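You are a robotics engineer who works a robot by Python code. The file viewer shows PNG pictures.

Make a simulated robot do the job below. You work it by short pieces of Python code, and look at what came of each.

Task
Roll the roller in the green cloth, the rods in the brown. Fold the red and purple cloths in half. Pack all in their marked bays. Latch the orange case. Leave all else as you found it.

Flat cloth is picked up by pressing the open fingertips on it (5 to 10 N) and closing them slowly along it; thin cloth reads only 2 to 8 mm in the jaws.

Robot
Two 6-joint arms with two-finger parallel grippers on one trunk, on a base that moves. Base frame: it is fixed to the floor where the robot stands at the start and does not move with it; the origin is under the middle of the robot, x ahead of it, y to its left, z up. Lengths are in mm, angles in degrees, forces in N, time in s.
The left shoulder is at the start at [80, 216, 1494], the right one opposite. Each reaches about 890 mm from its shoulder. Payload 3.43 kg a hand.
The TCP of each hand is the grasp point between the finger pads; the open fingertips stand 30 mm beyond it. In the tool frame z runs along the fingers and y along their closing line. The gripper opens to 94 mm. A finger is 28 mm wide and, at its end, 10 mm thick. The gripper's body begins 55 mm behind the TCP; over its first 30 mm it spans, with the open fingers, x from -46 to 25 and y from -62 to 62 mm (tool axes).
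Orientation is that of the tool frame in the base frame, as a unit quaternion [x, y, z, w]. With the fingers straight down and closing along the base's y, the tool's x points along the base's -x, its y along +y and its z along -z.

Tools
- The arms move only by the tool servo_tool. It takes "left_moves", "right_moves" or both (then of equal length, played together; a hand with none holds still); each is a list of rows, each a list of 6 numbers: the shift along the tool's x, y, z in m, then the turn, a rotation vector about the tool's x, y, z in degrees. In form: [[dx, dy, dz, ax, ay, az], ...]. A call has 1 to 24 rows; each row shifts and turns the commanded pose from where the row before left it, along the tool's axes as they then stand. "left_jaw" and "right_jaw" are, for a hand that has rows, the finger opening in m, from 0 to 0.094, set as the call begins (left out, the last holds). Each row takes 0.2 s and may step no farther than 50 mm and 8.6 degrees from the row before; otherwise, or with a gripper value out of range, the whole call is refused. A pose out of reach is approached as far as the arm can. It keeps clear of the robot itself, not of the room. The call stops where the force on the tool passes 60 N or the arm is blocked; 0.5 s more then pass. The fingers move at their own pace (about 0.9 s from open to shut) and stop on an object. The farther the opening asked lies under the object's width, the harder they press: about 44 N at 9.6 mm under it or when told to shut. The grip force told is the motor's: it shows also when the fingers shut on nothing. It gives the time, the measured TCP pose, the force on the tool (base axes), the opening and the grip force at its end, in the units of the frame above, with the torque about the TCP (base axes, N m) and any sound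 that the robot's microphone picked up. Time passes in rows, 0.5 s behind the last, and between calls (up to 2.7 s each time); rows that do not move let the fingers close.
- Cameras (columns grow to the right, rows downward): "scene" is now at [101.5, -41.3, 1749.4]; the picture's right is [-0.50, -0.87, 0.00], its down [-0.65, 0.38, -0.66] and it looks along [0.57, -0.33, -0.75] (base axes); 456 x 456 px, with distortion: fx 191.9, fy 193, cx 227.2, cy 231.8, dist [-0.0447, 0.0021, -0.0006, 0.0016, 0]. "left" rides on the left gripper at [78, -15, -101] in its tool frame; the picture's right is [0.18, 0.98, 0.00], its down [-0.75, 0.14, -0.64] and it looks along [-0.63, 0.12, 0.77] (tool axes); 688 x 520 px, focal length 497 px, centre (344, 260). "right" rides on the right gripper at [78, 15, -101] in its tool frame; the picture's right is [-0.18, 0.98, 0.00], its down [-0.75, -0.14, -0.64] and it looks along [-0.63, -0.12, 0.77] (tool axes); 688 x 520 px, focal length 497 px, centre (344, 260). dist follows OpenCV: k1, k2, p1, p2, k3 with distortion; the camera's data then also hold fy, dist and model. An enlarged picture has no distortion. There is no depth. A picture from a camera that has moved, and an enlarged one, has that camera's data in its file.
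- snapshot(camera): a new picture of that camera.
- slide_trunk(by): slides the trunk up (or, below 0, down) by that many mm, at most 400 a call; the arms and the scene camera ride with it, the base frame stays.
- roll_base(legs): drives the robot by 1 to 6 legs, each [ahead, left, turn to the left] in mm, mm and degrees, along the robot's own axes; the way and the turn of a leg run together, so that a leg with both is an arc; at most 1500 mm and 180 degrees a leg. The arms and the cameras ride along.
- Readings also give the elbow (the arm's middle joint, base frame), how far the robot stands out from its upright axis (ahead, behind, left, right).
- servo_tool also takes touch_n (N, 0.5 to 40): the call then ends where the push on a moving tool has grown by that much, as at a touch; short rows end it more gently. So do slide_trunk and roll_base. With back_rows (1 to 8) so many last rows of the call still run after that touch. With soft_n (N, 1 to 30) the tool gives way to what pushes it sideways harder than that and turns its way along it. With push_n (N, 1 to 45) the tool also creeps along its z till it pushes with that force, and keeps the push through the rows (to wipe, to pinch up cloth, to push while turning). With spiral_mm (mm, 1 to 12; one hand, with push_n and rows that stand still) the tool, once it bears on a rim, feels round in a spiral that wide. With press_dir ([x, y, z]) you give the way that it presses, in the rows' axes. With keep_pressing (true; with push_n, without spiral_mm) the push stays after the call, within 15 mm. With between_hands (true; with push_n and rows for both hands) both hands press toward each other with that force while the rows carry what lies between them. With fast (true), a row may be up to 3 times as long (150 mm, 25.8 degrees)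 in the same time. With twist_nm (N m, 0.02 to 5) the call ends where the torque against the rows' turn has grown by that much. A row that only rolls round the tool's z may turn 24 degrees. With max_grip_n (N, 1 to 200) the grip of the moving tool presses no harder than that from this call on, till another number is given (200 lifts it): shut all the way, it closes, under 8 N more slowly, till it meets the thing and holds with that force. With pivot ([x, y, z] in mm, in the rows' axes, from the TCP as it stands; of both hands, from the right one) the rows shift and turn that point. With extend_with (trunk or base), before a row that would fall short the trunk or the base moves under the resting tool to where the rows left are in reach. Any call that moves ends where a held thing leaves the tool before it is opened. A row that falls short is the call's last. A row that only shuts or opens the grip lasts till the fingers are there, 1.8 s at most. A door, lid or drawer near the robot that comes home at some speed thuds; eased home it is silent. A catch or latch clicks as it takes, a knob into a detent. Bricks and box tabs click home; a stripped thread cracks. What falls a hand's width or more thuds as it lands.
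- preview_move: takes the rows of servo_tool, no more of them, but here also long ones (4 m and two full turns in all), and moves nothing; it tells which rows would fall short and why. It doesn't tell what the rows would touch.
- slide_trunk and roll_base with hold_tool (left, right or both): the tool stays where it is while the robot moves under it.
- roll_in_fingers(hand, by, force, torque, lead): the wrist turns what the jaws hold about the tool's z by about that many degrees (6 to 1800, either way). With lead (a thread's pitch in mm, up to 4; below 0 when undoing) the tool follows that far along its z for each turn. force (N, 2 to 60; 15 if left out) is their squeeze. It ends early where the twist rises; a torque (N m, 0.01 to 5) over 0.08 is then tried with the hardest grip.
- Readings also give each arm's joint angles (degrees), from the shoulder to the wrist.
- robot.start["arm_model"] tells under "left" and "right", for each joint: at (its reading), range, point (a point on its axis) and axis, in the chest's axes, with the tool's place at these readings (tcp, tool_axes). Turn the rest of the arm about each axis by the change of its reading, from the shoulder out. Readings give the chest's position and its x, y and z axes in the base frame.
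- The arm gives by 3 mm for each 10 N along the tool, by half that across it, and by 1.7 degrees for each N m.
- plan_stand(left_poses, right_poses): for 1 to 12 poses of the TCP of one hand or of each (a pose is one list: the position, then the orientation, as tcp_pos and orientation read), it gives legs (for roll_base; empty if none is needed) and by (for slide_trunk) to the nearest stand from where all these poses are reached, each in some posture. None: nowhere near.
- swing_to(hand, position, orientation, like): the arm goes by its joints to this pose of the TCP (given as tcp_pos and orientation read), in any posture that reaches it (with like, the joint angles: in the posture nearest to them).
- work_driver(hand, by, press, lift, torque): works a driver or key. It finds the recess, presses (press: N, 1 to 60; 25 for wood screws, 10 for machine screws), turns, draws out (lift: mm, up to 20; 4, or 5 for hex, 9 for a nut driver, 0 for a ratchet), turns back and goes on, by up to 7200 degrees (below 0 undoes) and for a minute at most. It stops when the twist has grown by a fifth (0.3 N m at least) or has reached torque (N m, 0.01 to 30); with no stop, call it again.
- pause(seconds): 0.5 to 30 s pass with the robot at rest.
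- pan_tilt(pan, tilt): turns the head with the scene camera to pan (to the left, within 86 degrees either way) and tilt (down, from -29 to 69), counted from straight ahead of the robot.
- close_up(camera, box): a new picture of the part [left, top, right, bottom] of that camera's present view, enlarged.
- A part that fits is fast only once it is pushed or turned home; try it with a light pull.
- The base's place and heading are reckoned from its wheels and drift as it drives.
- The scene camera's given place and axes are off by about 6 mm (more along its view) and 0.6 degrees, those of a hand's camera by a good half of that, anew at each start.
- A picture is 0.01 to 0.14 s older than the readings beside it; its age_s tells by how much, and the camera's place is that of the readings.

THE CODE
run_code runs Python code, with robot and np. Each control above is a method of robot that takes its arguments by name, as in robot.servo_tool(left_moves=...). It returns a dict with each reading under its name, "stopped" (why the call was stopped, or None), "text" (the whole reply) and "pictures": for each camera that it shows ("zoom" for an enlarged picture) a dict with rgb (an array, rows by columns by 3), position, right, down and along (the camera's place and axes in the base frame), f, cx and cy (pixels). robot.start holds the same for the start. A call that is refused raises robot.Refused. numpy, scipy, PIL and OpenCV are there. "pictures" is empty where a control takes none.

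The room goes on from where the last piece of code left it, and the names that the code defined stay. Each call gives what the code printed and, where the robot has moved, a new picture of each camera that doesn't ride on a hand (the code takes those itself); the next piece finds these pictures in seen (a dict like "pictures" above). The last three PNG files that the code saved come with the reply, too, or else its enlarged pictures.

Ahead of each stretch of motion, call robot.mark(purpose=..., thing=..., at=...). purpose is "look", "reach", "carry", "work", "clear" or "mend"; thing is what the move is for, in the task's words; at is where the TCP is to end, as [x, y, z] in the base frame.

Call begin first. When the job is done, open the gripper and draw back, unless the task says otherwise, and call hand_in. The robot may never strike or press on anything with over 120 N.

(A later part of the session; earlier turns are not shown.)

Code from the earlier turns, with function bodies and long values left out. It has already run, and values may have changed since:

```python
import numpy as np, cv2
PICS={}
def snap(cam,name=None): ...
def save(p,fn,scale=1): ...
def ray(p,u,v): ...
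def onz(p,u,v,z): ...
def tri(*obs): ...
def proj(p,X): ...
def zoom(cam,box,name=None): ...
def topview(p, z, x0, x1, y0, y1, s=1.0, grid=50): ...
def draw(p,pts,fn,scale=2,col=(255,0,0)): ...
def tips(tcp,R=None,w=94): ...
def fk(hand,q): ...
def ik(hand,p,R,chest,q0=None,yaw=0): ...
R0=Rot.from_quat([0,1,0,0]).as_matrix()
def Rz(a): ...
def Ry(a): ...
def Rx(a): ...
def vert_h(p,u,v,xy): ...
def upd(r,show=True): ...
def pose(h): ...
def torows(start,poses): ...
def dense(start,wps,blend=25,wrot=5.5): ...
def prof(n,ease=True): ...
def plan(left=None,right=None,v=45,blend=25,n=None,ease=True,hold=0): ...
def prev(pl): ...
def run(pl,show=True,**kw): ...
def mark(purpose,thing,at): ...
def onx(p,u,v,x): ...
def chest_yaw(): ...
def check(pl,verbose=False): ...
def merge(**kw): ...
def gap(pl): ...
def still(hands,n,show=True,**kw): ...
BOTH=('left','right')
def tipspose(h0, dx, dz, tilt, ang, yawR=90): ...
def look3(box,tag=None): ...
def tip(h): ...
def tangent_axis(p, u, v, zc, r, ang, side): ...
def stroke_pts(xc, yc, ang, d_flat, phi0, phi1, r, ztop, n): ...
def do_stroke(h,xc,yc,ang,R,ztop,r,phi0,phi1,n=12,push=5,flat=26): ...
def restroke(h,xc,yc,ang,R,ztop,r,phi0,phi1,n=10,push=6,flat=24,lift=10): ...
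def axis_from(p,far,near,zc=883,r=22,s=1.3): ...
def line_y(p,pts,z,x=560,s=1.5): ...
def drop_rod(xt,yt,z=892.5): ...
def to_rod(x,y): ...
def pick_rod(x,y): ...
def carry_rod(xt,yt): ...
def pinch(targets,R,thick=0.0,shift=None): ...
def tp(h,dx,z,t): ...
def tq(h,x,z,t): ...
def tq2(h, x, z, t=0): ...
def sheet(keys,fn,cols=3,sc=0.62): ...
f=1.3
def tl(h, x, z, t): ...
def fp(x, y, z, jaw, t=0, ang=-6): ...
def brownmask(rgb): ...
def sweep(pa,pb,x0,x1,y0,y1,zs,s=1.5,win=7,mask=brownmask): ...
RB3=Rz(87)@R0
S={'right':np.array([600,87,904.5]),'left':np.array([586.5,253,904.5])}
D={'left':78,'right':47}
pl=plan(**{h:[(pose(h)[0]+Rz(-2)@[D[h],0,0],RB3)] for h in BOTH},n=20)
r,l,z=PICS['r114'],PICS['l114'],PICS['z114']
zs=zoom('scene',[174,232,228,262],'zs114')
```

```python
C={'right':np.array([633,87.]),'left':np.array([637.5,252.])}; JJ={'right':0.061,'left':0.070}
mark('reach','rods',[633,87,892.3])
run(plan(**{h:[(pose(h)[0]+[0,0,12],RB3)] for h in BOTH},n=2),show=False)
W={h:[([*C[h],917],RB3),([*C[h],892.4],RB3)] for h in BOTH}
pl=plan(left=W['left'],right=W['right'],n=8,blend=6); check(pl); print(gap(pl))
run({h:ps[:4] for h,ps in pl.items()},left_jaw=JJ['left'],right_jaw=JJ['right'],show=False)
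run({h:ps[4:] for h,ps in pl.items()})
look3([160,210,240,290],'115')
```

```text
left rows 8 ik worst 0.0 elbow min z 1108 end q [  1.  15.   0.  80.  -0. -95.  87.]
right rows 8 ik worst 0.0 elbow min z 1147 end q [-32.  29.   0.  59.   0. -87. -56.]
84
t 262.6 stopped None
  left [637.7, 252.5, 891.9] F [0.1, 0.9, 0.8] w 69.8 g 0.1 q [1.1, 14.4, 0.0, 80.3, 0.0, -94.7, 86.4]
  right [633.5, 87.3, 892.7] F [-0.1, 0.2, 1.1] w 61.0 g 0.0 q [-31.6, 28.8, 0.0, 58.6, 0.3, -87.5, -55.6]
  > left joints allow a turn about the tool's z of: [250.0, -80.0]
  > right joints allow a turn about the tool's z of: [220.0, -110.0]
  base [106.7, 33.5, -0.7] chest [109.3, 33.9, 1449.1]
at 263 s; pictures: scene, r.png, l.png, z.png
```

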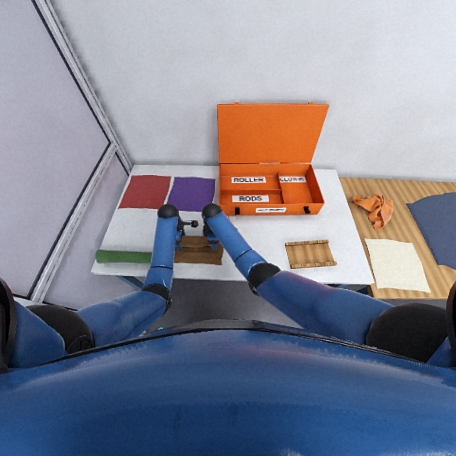

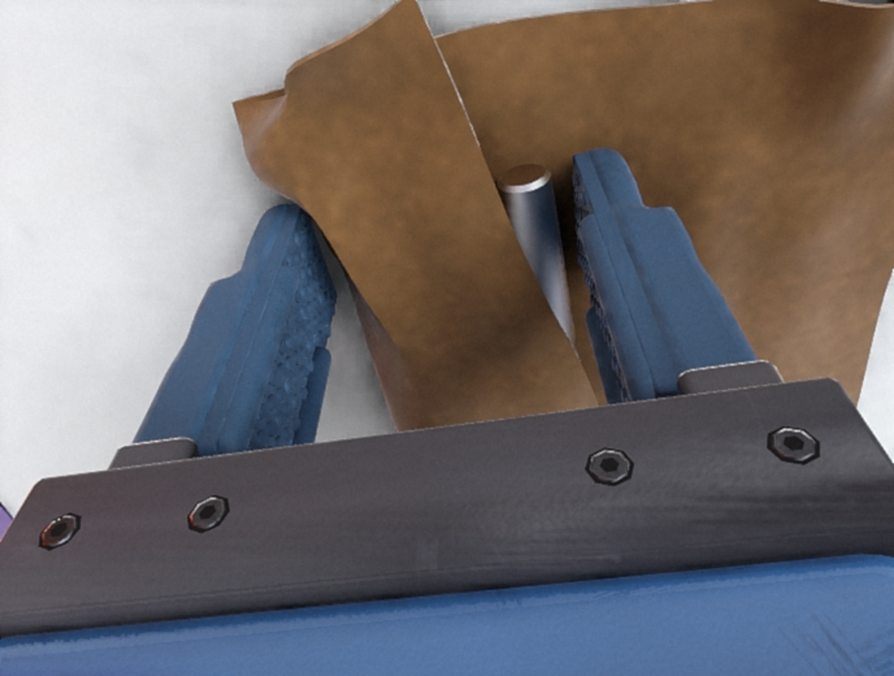

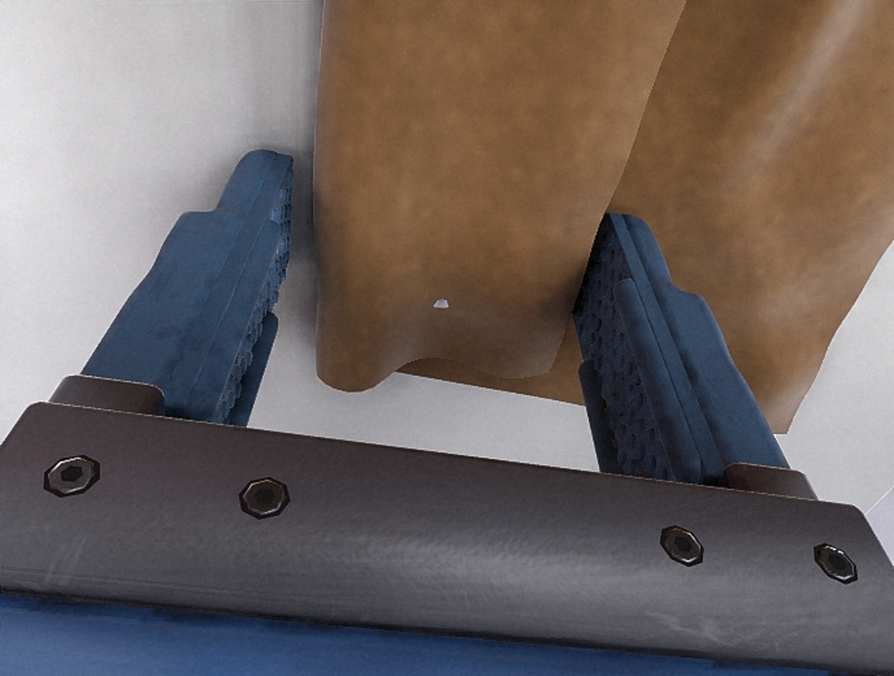

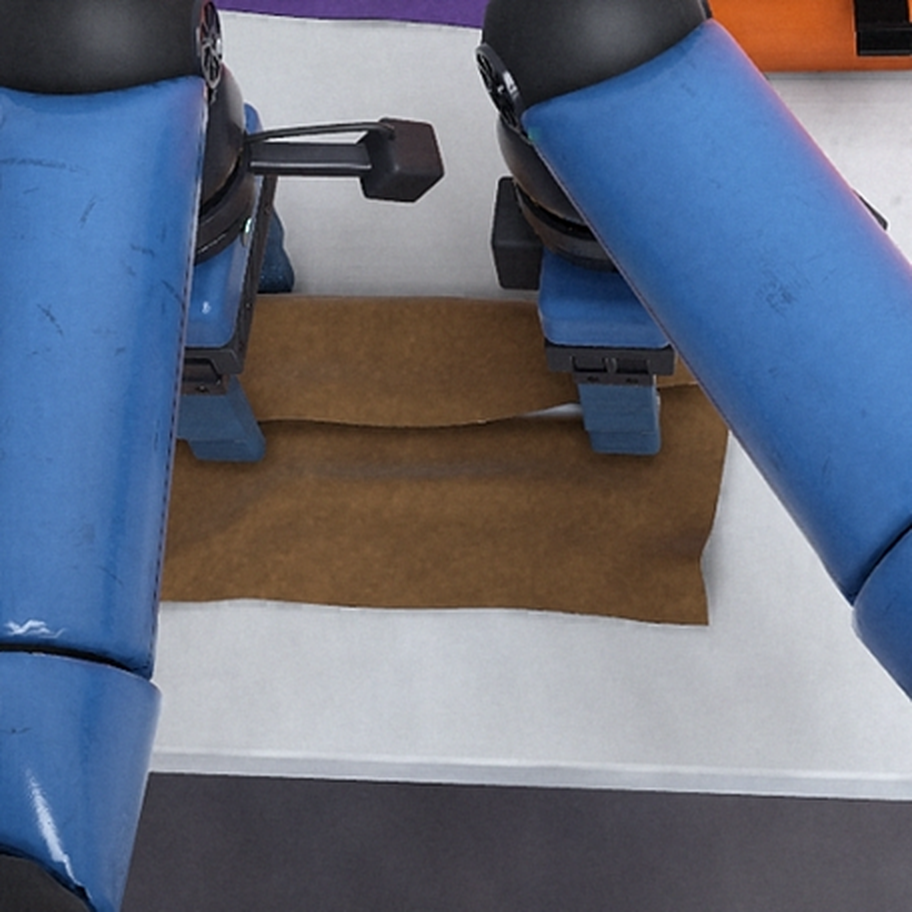

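```python
P={h:pose(h)[0] for h in BOTH}
ex=Rz(-3)[:,0]
off={'right':[3,7,9,9,6,3,1,1],'left':[3.5,7.5,10,10,6,1,-3,-3]}
pl={h:[(P[h]+ex*d+[0,0,0.3],RB3) for d in off[h]] for h in BOTH}
mark('work','rods',pl['right'][3][0])
run(pl)
look3([160,210,240,290],'116')
```

```text
t 264.5 stopped None
  left [634.5, 251.9, 892.1] F [1.6, 0.6, -0.7] w 69.8 g 0.0 q [1.0, 13.9, 0.0, 81.2, 0.0, -94.9, 86.9]
  right [634.9, 87.3, 892.8] F [1.8, 0.2, 1.0] w 61.0 g 0.1 q [-31.7, 28.6, 0.0, 58.9, 0.0, -87.2, -56.0]
  > left joints allow a turn about the tool's z of: [250.0, -80.0]
  > right joints allow a turn about the tool's z of: [220.0, -110.0]
  base [106.7, 33.5, -0.7] chest [109.4, 33.9, 1449.1]
at 265 s; pictures: scene, r.png, l.png, z.png
```

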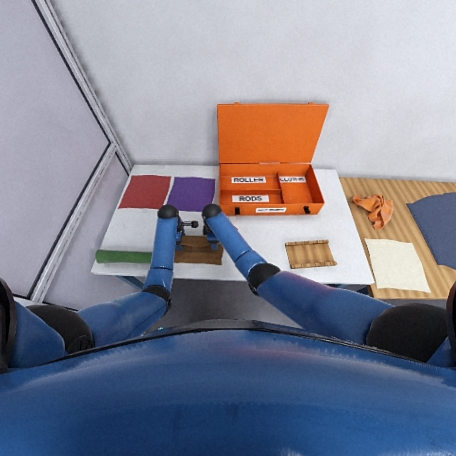

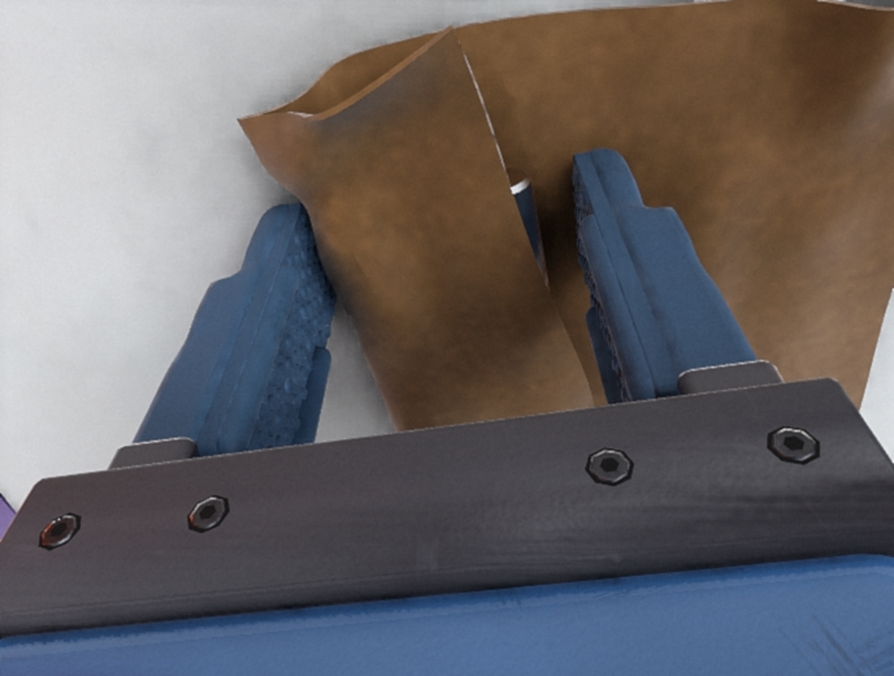

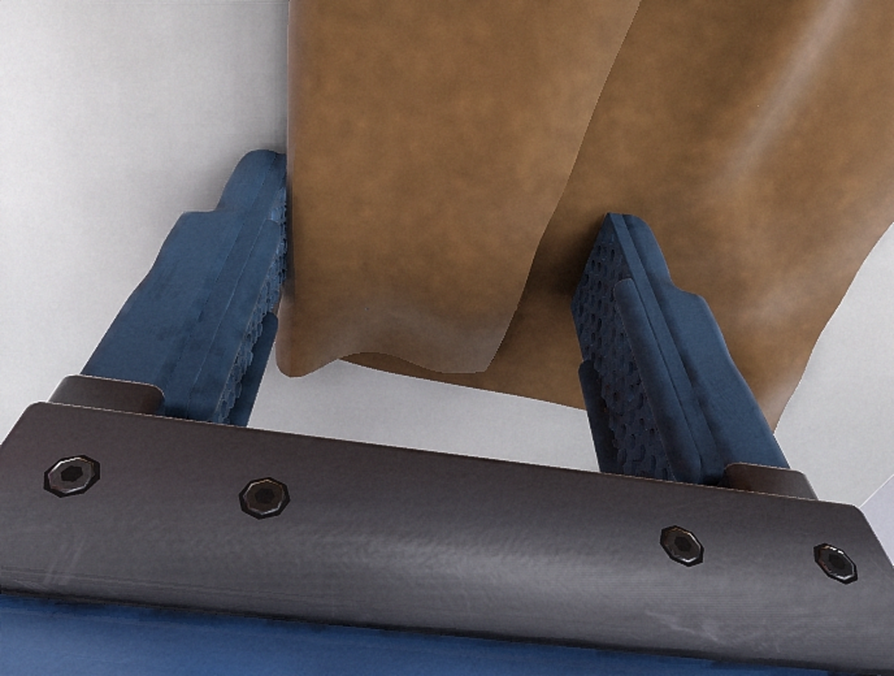

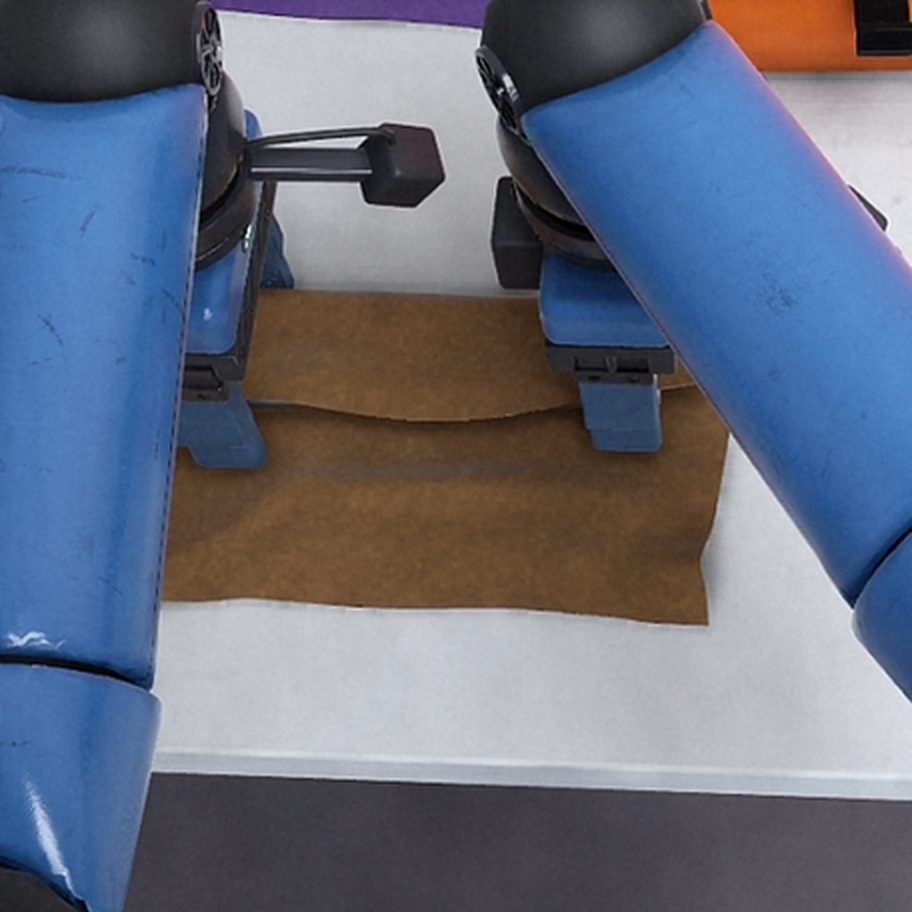

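```python
mark('work','rods',[639,87,904])
run(plan(**{h:[(pose(h)[0]+[0,0,22],RB3)] for h in BOTH},n=3),show=False)
S={'right':np.array([654.5,87,903.8]),'left':np.array([663.5,251,903.8])}
W={h:[(S[h]+[0,0,12],RB3),(S[h],RB3)] for h in BOTH}
pl=plan(left=W['left'],right=W['right'],n=6,blend=4)
run({h:ps[:3] for h,ps in pl.items()},left_jaw=0.003,right_jaw=0.003,show=False)
run({h:ps[3:] for h,ps in pl.items()},show=False)
still(BOTH,2,push_n=5)
D={'left':16,'right':17}
pl=plan(**{h:[(pose(h)[0]-ex*D[h],RB3)] for h in BOTH},n=7)
run(pl,push_n=5)
look3([160,210,240,290],'117')
```

```text
t 270.4 stopped None
  left [663.7, 250.5, 902.0] F [1.6, -1.2, 1.3] w 2.9 g 0.1 q [0.8, 18.9, 0.0, 75.7, 0.0, -94.5, 86.7]
  right [654.4, 87.8, 903.9] F [0.7, 0.7, 5.7] w 2.2 g 0.0 q [-30.7, 32.0, 0.0, 55.2, -0.1, -86.8, -57.0]
  > left joints allow a turn about the tool's z of: [250.0, -80.0]
  > right joints allow a turn about the tool's z of: [230.0, -110.0]
  base [106.7, 33.5, -0.7] chest [108.9, 33.8, 1449.1]
t 272.3 stopped None
  left [648.3, 251.3, 895.0] F [0.8, 0.2, 2.2] w 2.9 g 0.0 q [0.9, 16.2, 0.0, 78.4, 0.0, -94.4, 86.5]
  right [636.9, 88.5, 904.0] F [2.2, 1.7, 4.9] w 2.2 g 0.1 q [-31.8, 29.2, 0.0, 59.9, -0.3, -89.3, -55.9]
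  > left joints allow a turn about the tool's z of: [250.0, -80.0]
  > right joints allow a turn about the tool's z of: [220.0, -110.0]
  base [106.7, 33.5, -0.7] chest [109.0, 33.8, 1449.1]
at 273 s; pictures: scene, r.png, l.png, z.png
```

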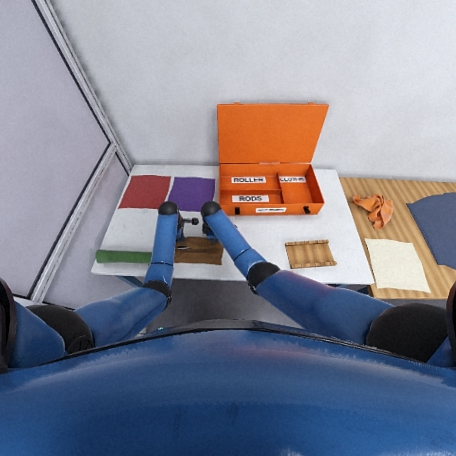

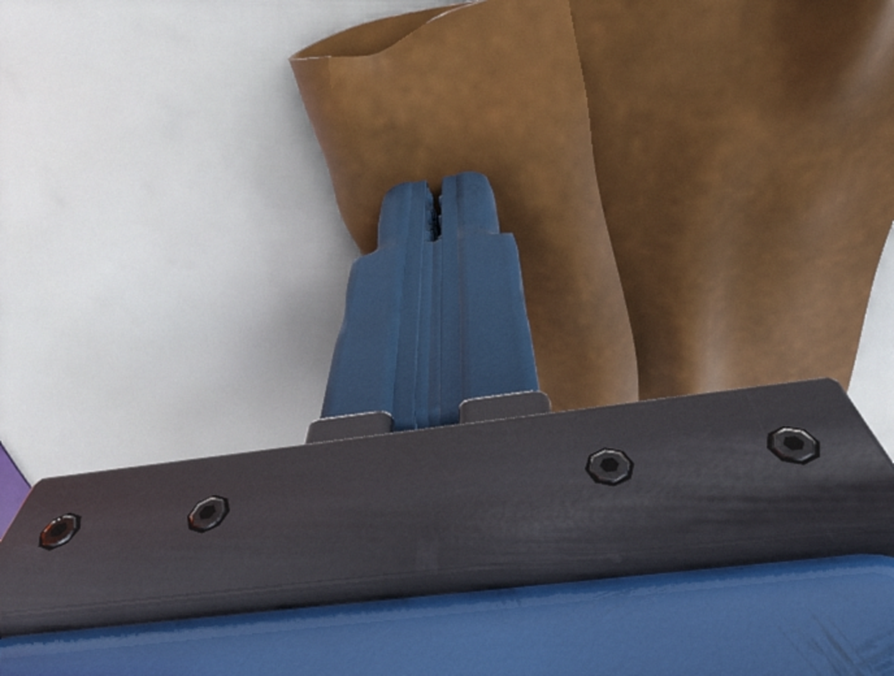

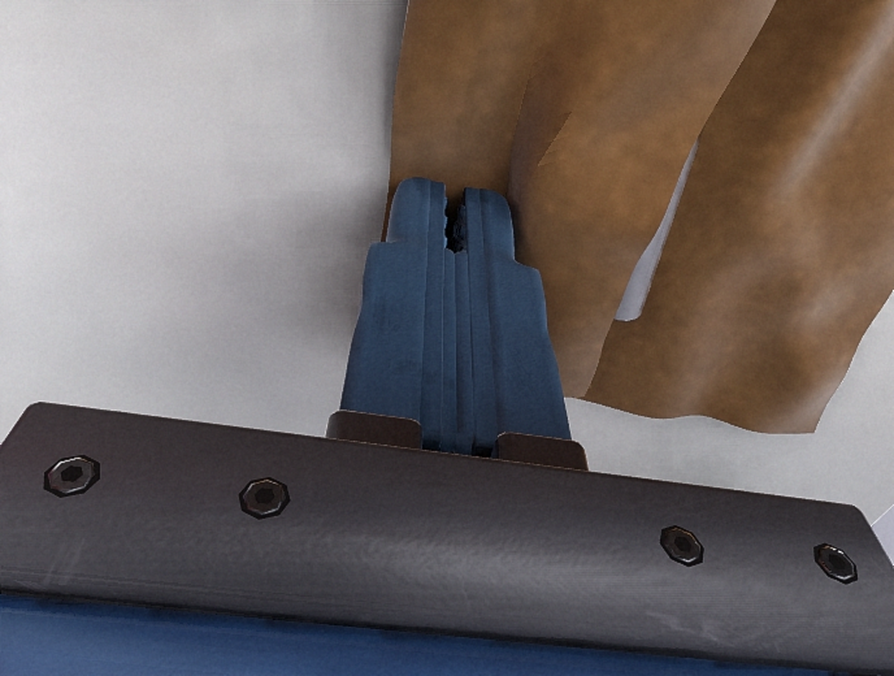

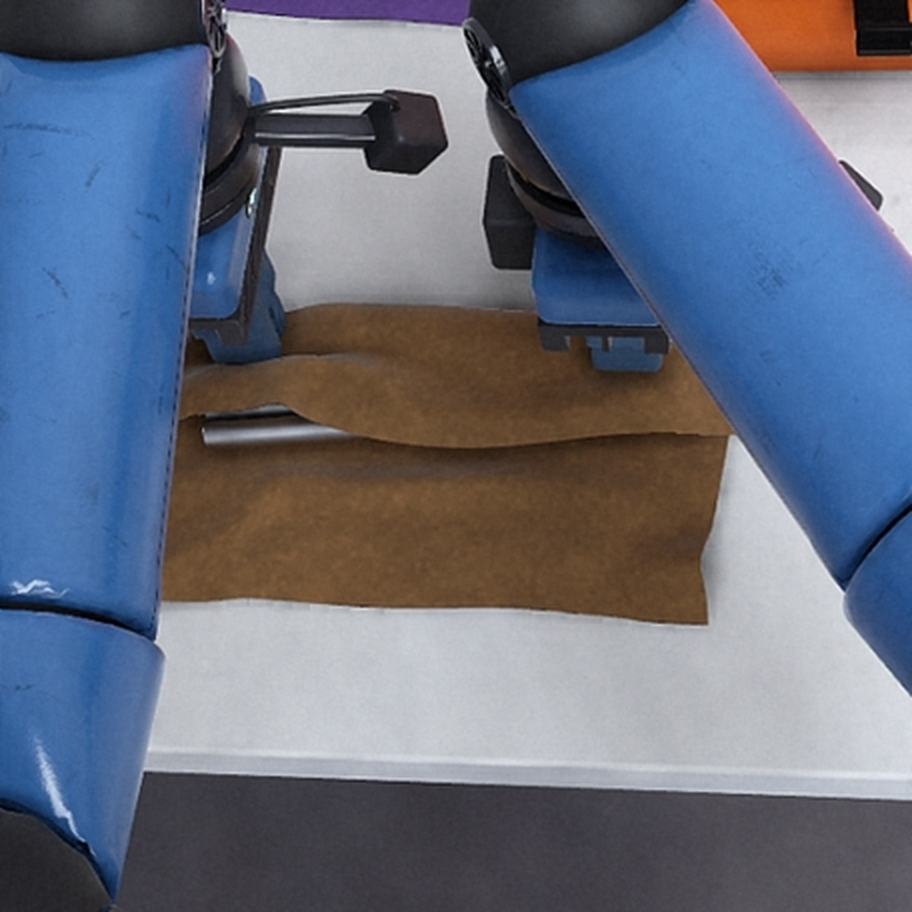

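```python
r,l=PICS['r117'],PICS['l117']
print('L N end',onz(l,627/f,312/f,867.5),'N edge',onz(l,690/f,170/f,867.5),'hem',onz(l,612/f,322/f,876),onz(l,700/f,135/f,874),onz(l,770/f,5/f,866),'fold',onz(l,390/f,170/f,864),onz(l,405/f,20/f,868))
print('R hem',onz(r,595/f,170/f,866),onz(r,632/f,330/f,866),'fold',onz(r,330/f,180/f,868))
def npz(x,y,z,jaw,t=0,ang=-3):
    # pose with the near fingertip's inner edge at (x,y,z)
    p,R=tipspose([x,y,z],0,0,t,ang)
    yv=R[:,1]*np.sign(R[0,1])
    return (p+yv*jaw/2,R)
J=44
W=[(pose('left')[0]+[1,0,20],RB3),npz(600,250,888,J,20),npz(591,250,876,J,33),npz(592,250,867.5,J,35)]
pl=plan(left=W,n=10,blend=6); check(pl); print(gap(merge(left=(pl['left'],0),right=([pose('right')],0))))
mark('mend','rods',pl['left'][-1][0])
run({'left':pl['left'][:3]},show=False)
run({'left':pl['left'][3:]},left_jaw=J/1000)
look3([160,210,240,290],'118')
```

```text
L N end [600.8 264.8 867.5] N edge [599.2 226.3 867.5] hem [607.2 262.  876. ] [603.  216.3 874. ] [596. 194. 866.] fold [662.5 236.3 864. ] [661.8 204.7 868. ]
R hem [600.5  82.1 866. ] [594.8 132.2 866. ] fold [660.2  69.3 868. ]
left rows 10 ik worst 0.0 elbow min z 1085 end q [  2. -11.   0. 105.   3. -59.  85.]
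80
t 275.7 stopped None
  left [591.9, 250.1, 905.0] F [0.0, 2.2, -0.1] w 44.4 g 0.0 q [2.3, -11.4, 0.0, 105.7, 3.4, -59.5, 84.4]
  right [636.9, 88.4, 904.0] F [1.5, 1.3, 5.1] w 2.2 g 0.1 q [-31.8, 29.3, 0.0, 59.8, -0.2, -89.3, -55.9]
  > left joints allow a turn about the tool's z of: [250.0, -80.0]
  base [106.7, 33.5, -0.7] chest [108.8, 33.8, 1449.1]
at 276 s; pictures: scene, r.png, l.png, z.png
```

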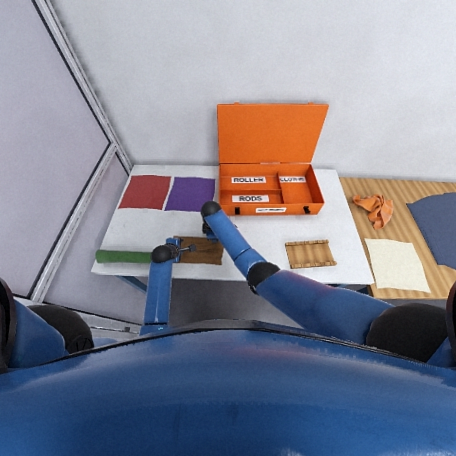

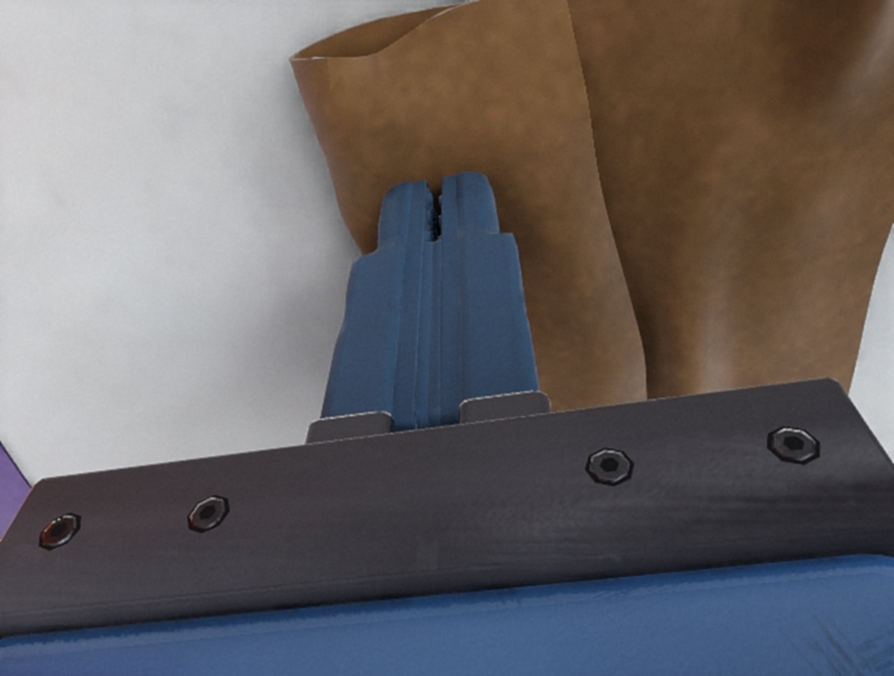

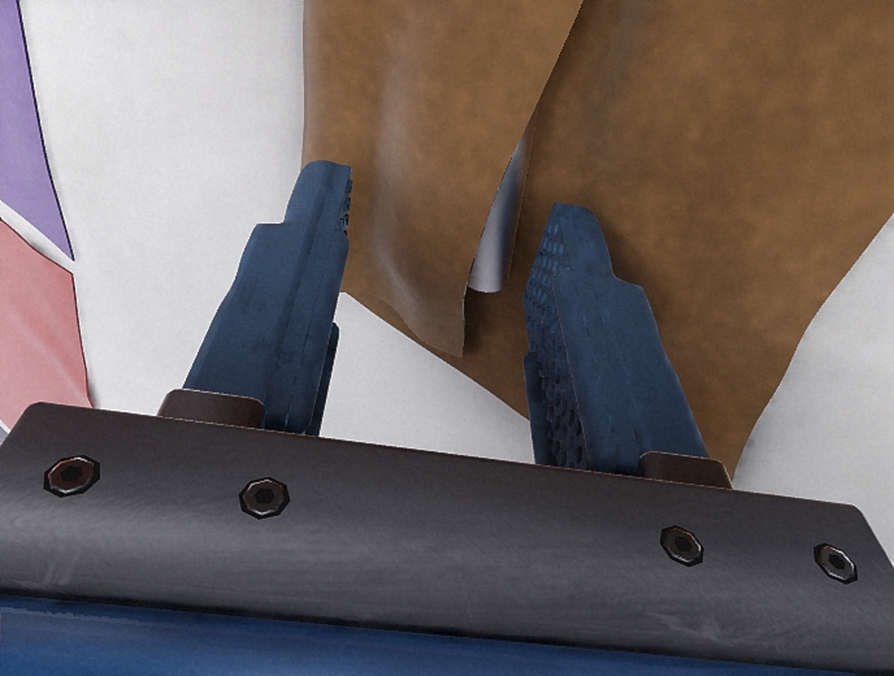

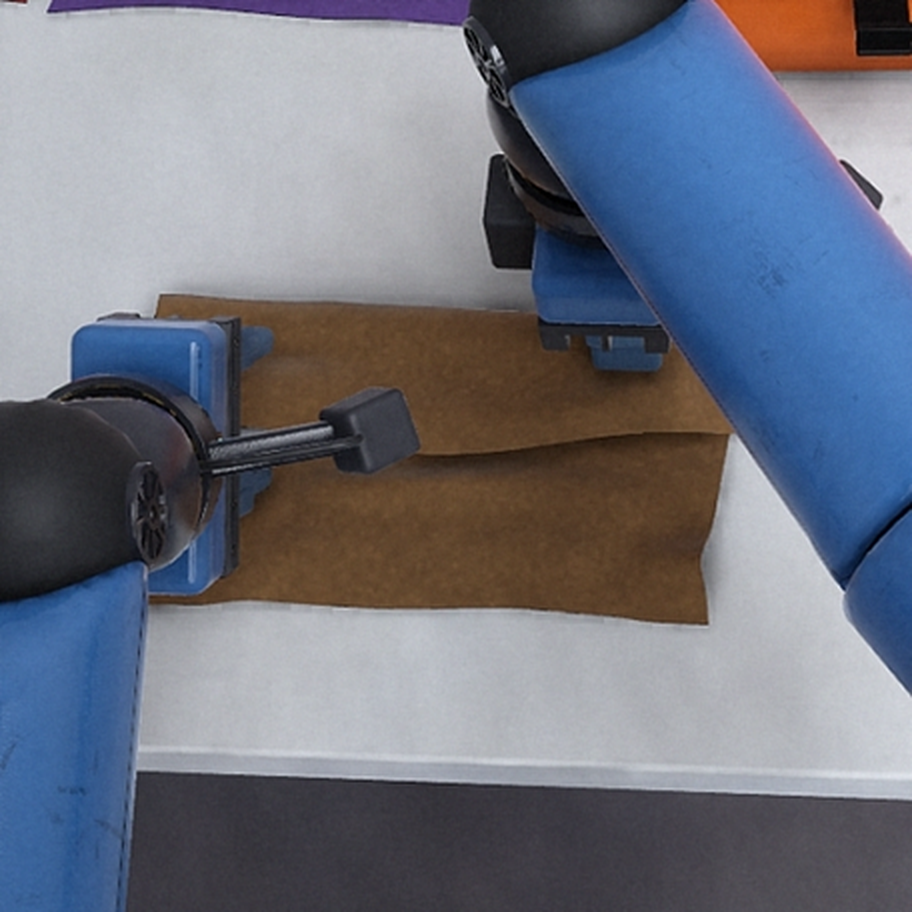

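```python
W=[npz(604,250,868,J,42),npz(620,249.5,868.3,J,46)]
pl=plan(left=W,n=11,blend=6); check(pl)
mark('mend','rods',pl['left'][-1][0])
run(pl)
look3([160,210,240,290],'119')
```

```text
left rows 11 ik worst 0.0 elbow min z 1087 end q [  2. -12.   0. 102.   5. -44.  83.]
t 278.2 stopped None
  left [613.4, 249.6, 905.8] F [-3.0, 1.8, 1.4] w 44.3 g 0.0 q [2.3, -12.3, 0.0, 102.1, 4.7, -44.2, 83.2]
  right [636.4, 88.6, 904.0] F [1.3, 1.6, 5.2] w 2.2 g 0.0 q [-31.8, 29.3, 0.0, 59.8, -0.2, -89.2, -55.9]
  > left joints allow a turn about the tool's z of: [250.0, -90.0]
  base [106.7, 33.5, -0.7] chest [108.1, 33.8, 1449.1]
at 278 s; pictures: scene, r.png, l.png, z.png
```

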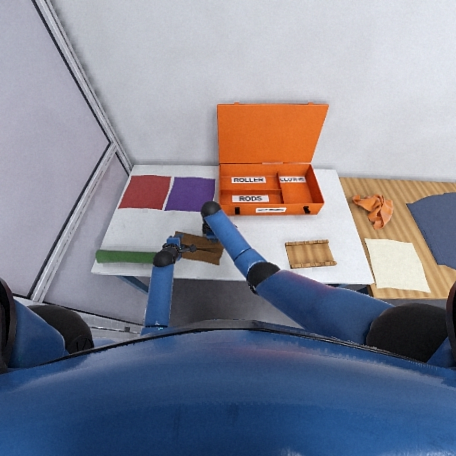

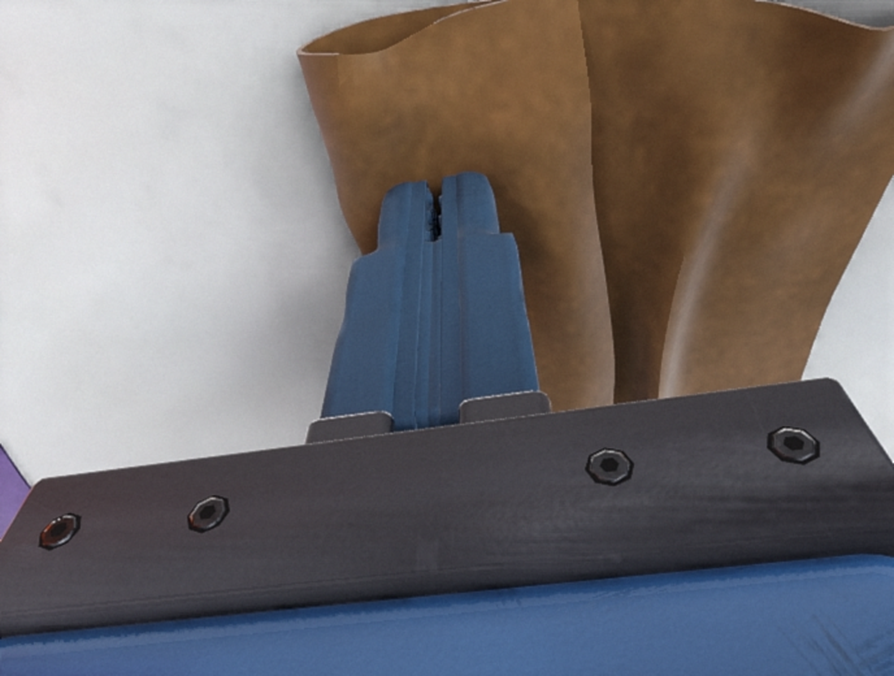

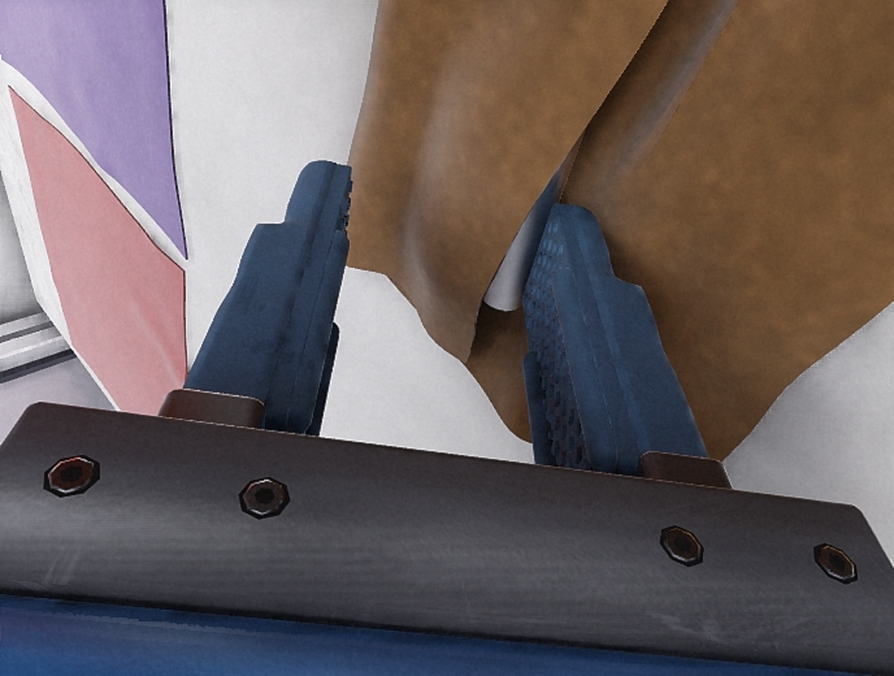

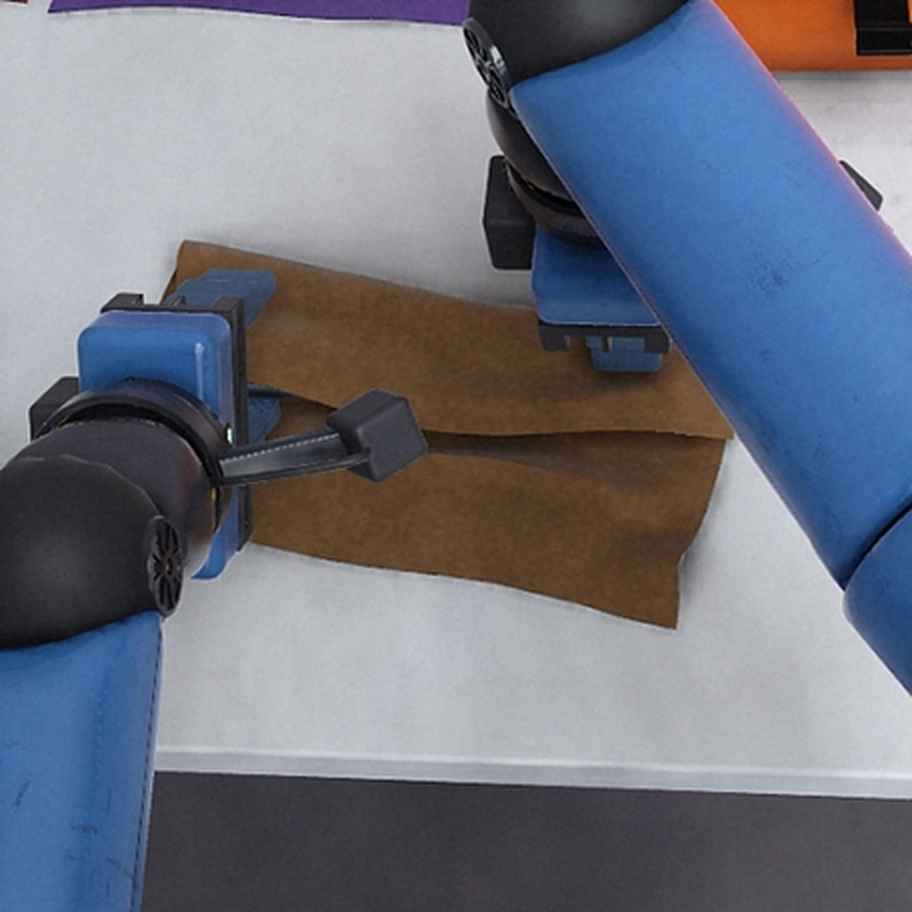

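```python
z=PICS['z119']
for u,v in [(675,627),(600,607),(480,580),(380,567),(255,543)]: print(onz(z,u/2,v/2,861.5))
RB11=Rz(79)@R0
pL,RL=pose('left')
W={'left':[(pL-RL[:,2]*14+[0,0,6],RL),tipspose([590,256,893],0,0,20,-8),([580,262,918],RB11)],
   'right':[(pose('right')[0]+[0,0,20],RB3),([590,92,926],Rz(83)@R0),([548,96,918],RB11)]}
pl=plan(left=W['left'],right=W['right'],n=10,blend=8); check(pl); print(gap(pl))
mark('reach','brown cloth',[548,96,892])
if gap(pl)>=79:
    run({h:ps[:4] for h,ps in pl.items()},show=False)
    run({h:ps[4:] for h,ps in pl.items()},left_jaw=0.040,right_jaw=0.040)
look3([160,210,240,290],'120')
```

```text
[511.4  66.4 861.5]
[520.2  96.7 861.5]
[532.3 145.7 861.5]
[538.4 186.8 861.5]
[549.4 238.8 861.5]
left rows 10 ik worst 0.0 elbow min z 1085 end q [   3.    6.    0.   97.   -0. -102.   77.]
right rows 10 ik worst 0.0 elbow min z 1112 end q [-38.  16.   0.  82.   0. -99. -41.]
85
t 281.2 stopped None
  left [580.4, 262.5, 918.4] F [-1.5, -1.7, 1.0] w 40.4 g 0.0 q [2.7, 5.3, 0.0, 97.1, 0.0, -102.1, 77.0]
  right [548.2, 96.8, 918.7] F [1.4, 1.2, 0.6] w 40.1 g 0.0 q [-38.4, 16.4, 0.0, 82.4, -0.1, -99.0, -41.4]
  > left joints allow a turn about the tool's z of: [250.0, -90.0]
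  > right joints allow a turn about the tool's z of: [210.0, -130.0]
  base [106.7, 33.5, -0.7] chest [109.3, 33.9, 1449.1]
at 281 s; pictures: scene, r.png, l.png, z.png
```

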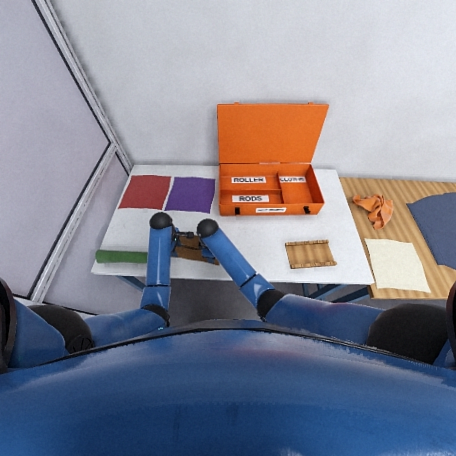

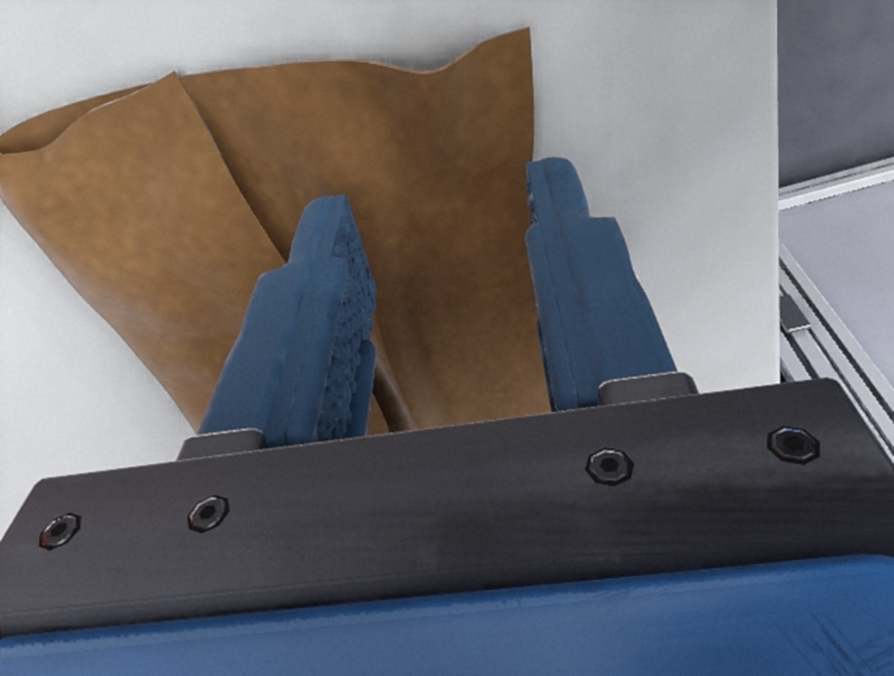

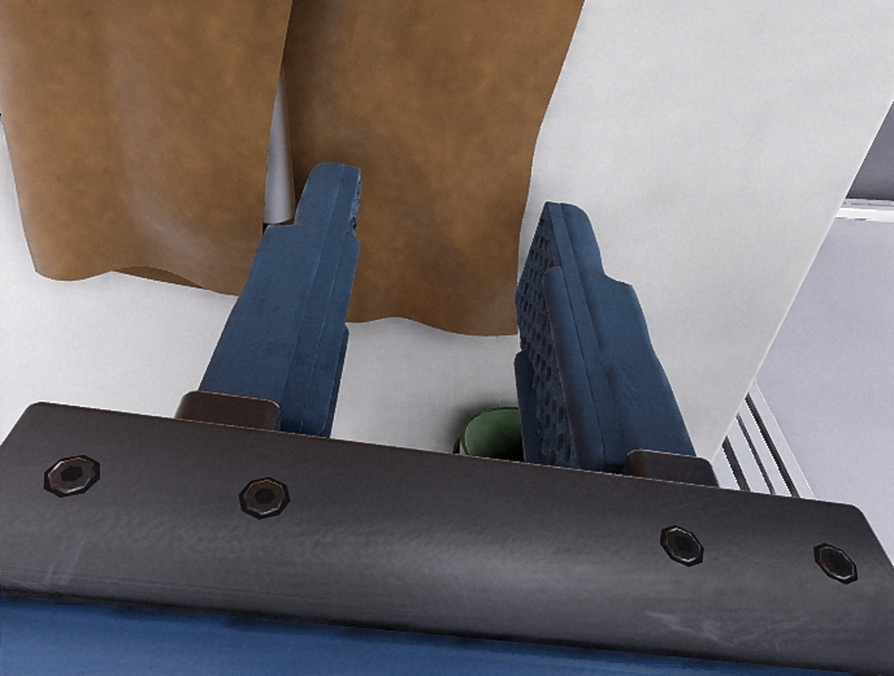

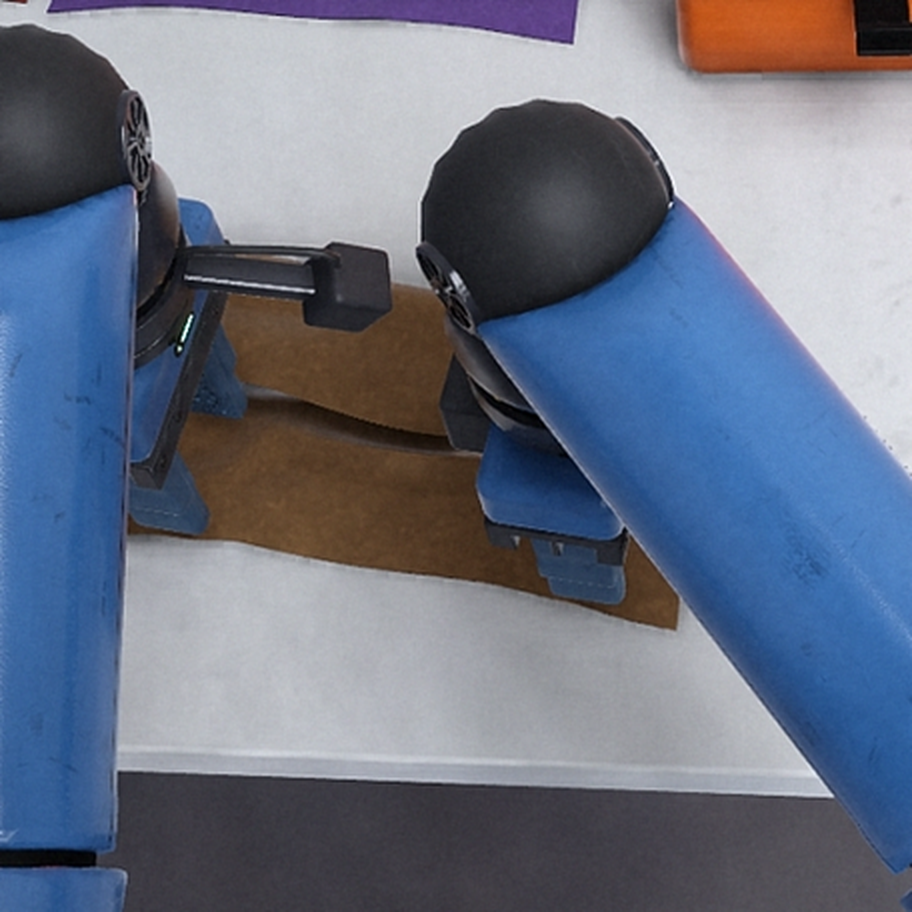

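```python
r,l=PICS['r120'],PICS['l120']
save(np.hstack([topview(r,863,490,710,30,190,3,20),topview(l,863,490,710,180,330,3,20)]),'t.png')
print('R tail',[onz(r,u/f,v/f,861.5).round(1) for u,v in[(529,28),(534,130),(540,330),(549,405)]],'hem',onz(r,245/f,200/f,866),'fold',onz(r,60/f,260/f,868))
print('L tail',[onz(l,u/f,v/f,861.5).round(1) for u,v in[(583,2),(538,140),(520,240),(518,330)]],'N',onz(l,279/f,215/f,867.5),'hem',onz(l,268/f,180/f,876),'fold',onz(l,18/f,190/f,866))
```

```text
R tail [array([516.6,  66.2, 861.5]), array([522.3,  89.6, 861.5]), array([539.1, 152.6, 861.5]), array([545.7, 186.3, 861.5])] hem [598.6  78.  866. ] fold [655.7  74.2 868. ]
L tail [array([550.2, 218.4, 861.5]), array([557.5, 250.1, 861.5]), array([560.1, 279.3, 861.5]), array([558.6, 312. , 861.5])] N [624.9 267.8 867.5] hem [623.4 253.6 876. ] fold [692. 261. 866.]
at 281 s; pictures: t.png
```

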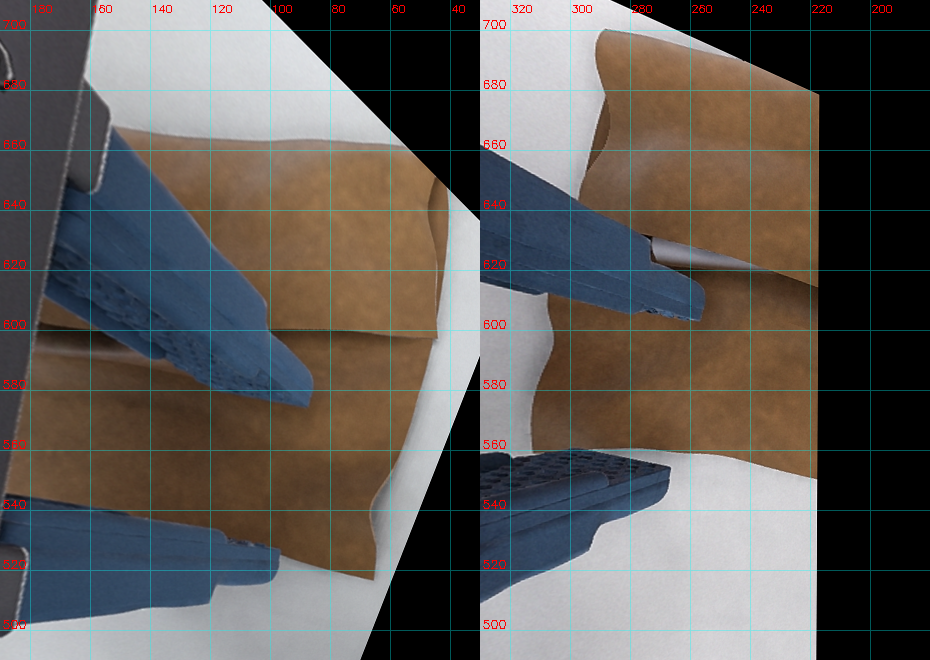

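```python
T={'right':(549,98),'left':(582.5,264)}
mark('work','brown cloth',[556,97,892])
run(plan(**{h:[([T[h][0],T[h][1],902],RB11)] for h in BOTH},n=2),show=False)
pinch(T,RB11,shift=Rz(-11)@[7,0,0])
look3([160,210,240,290],'121')
```

```text
pressed [('right', [549.7, 98.2, 891.6], [-0.4, -0.5, 7.9]), ('left', [582.6, 264.0, 891.7], [1.5, 0.0, 6.6])]
pinched [('right', [556.5, 96.9, 891.7], [-2.1, 0.5, 4.6], 2.2, 43.8), ('left', [589.1, 262.7, 891.7], [-1.1, 0.0, 6.4], 2.4, 43.7)] None
at 286 s; pictures: scene, r.png, l.png, z.png
```

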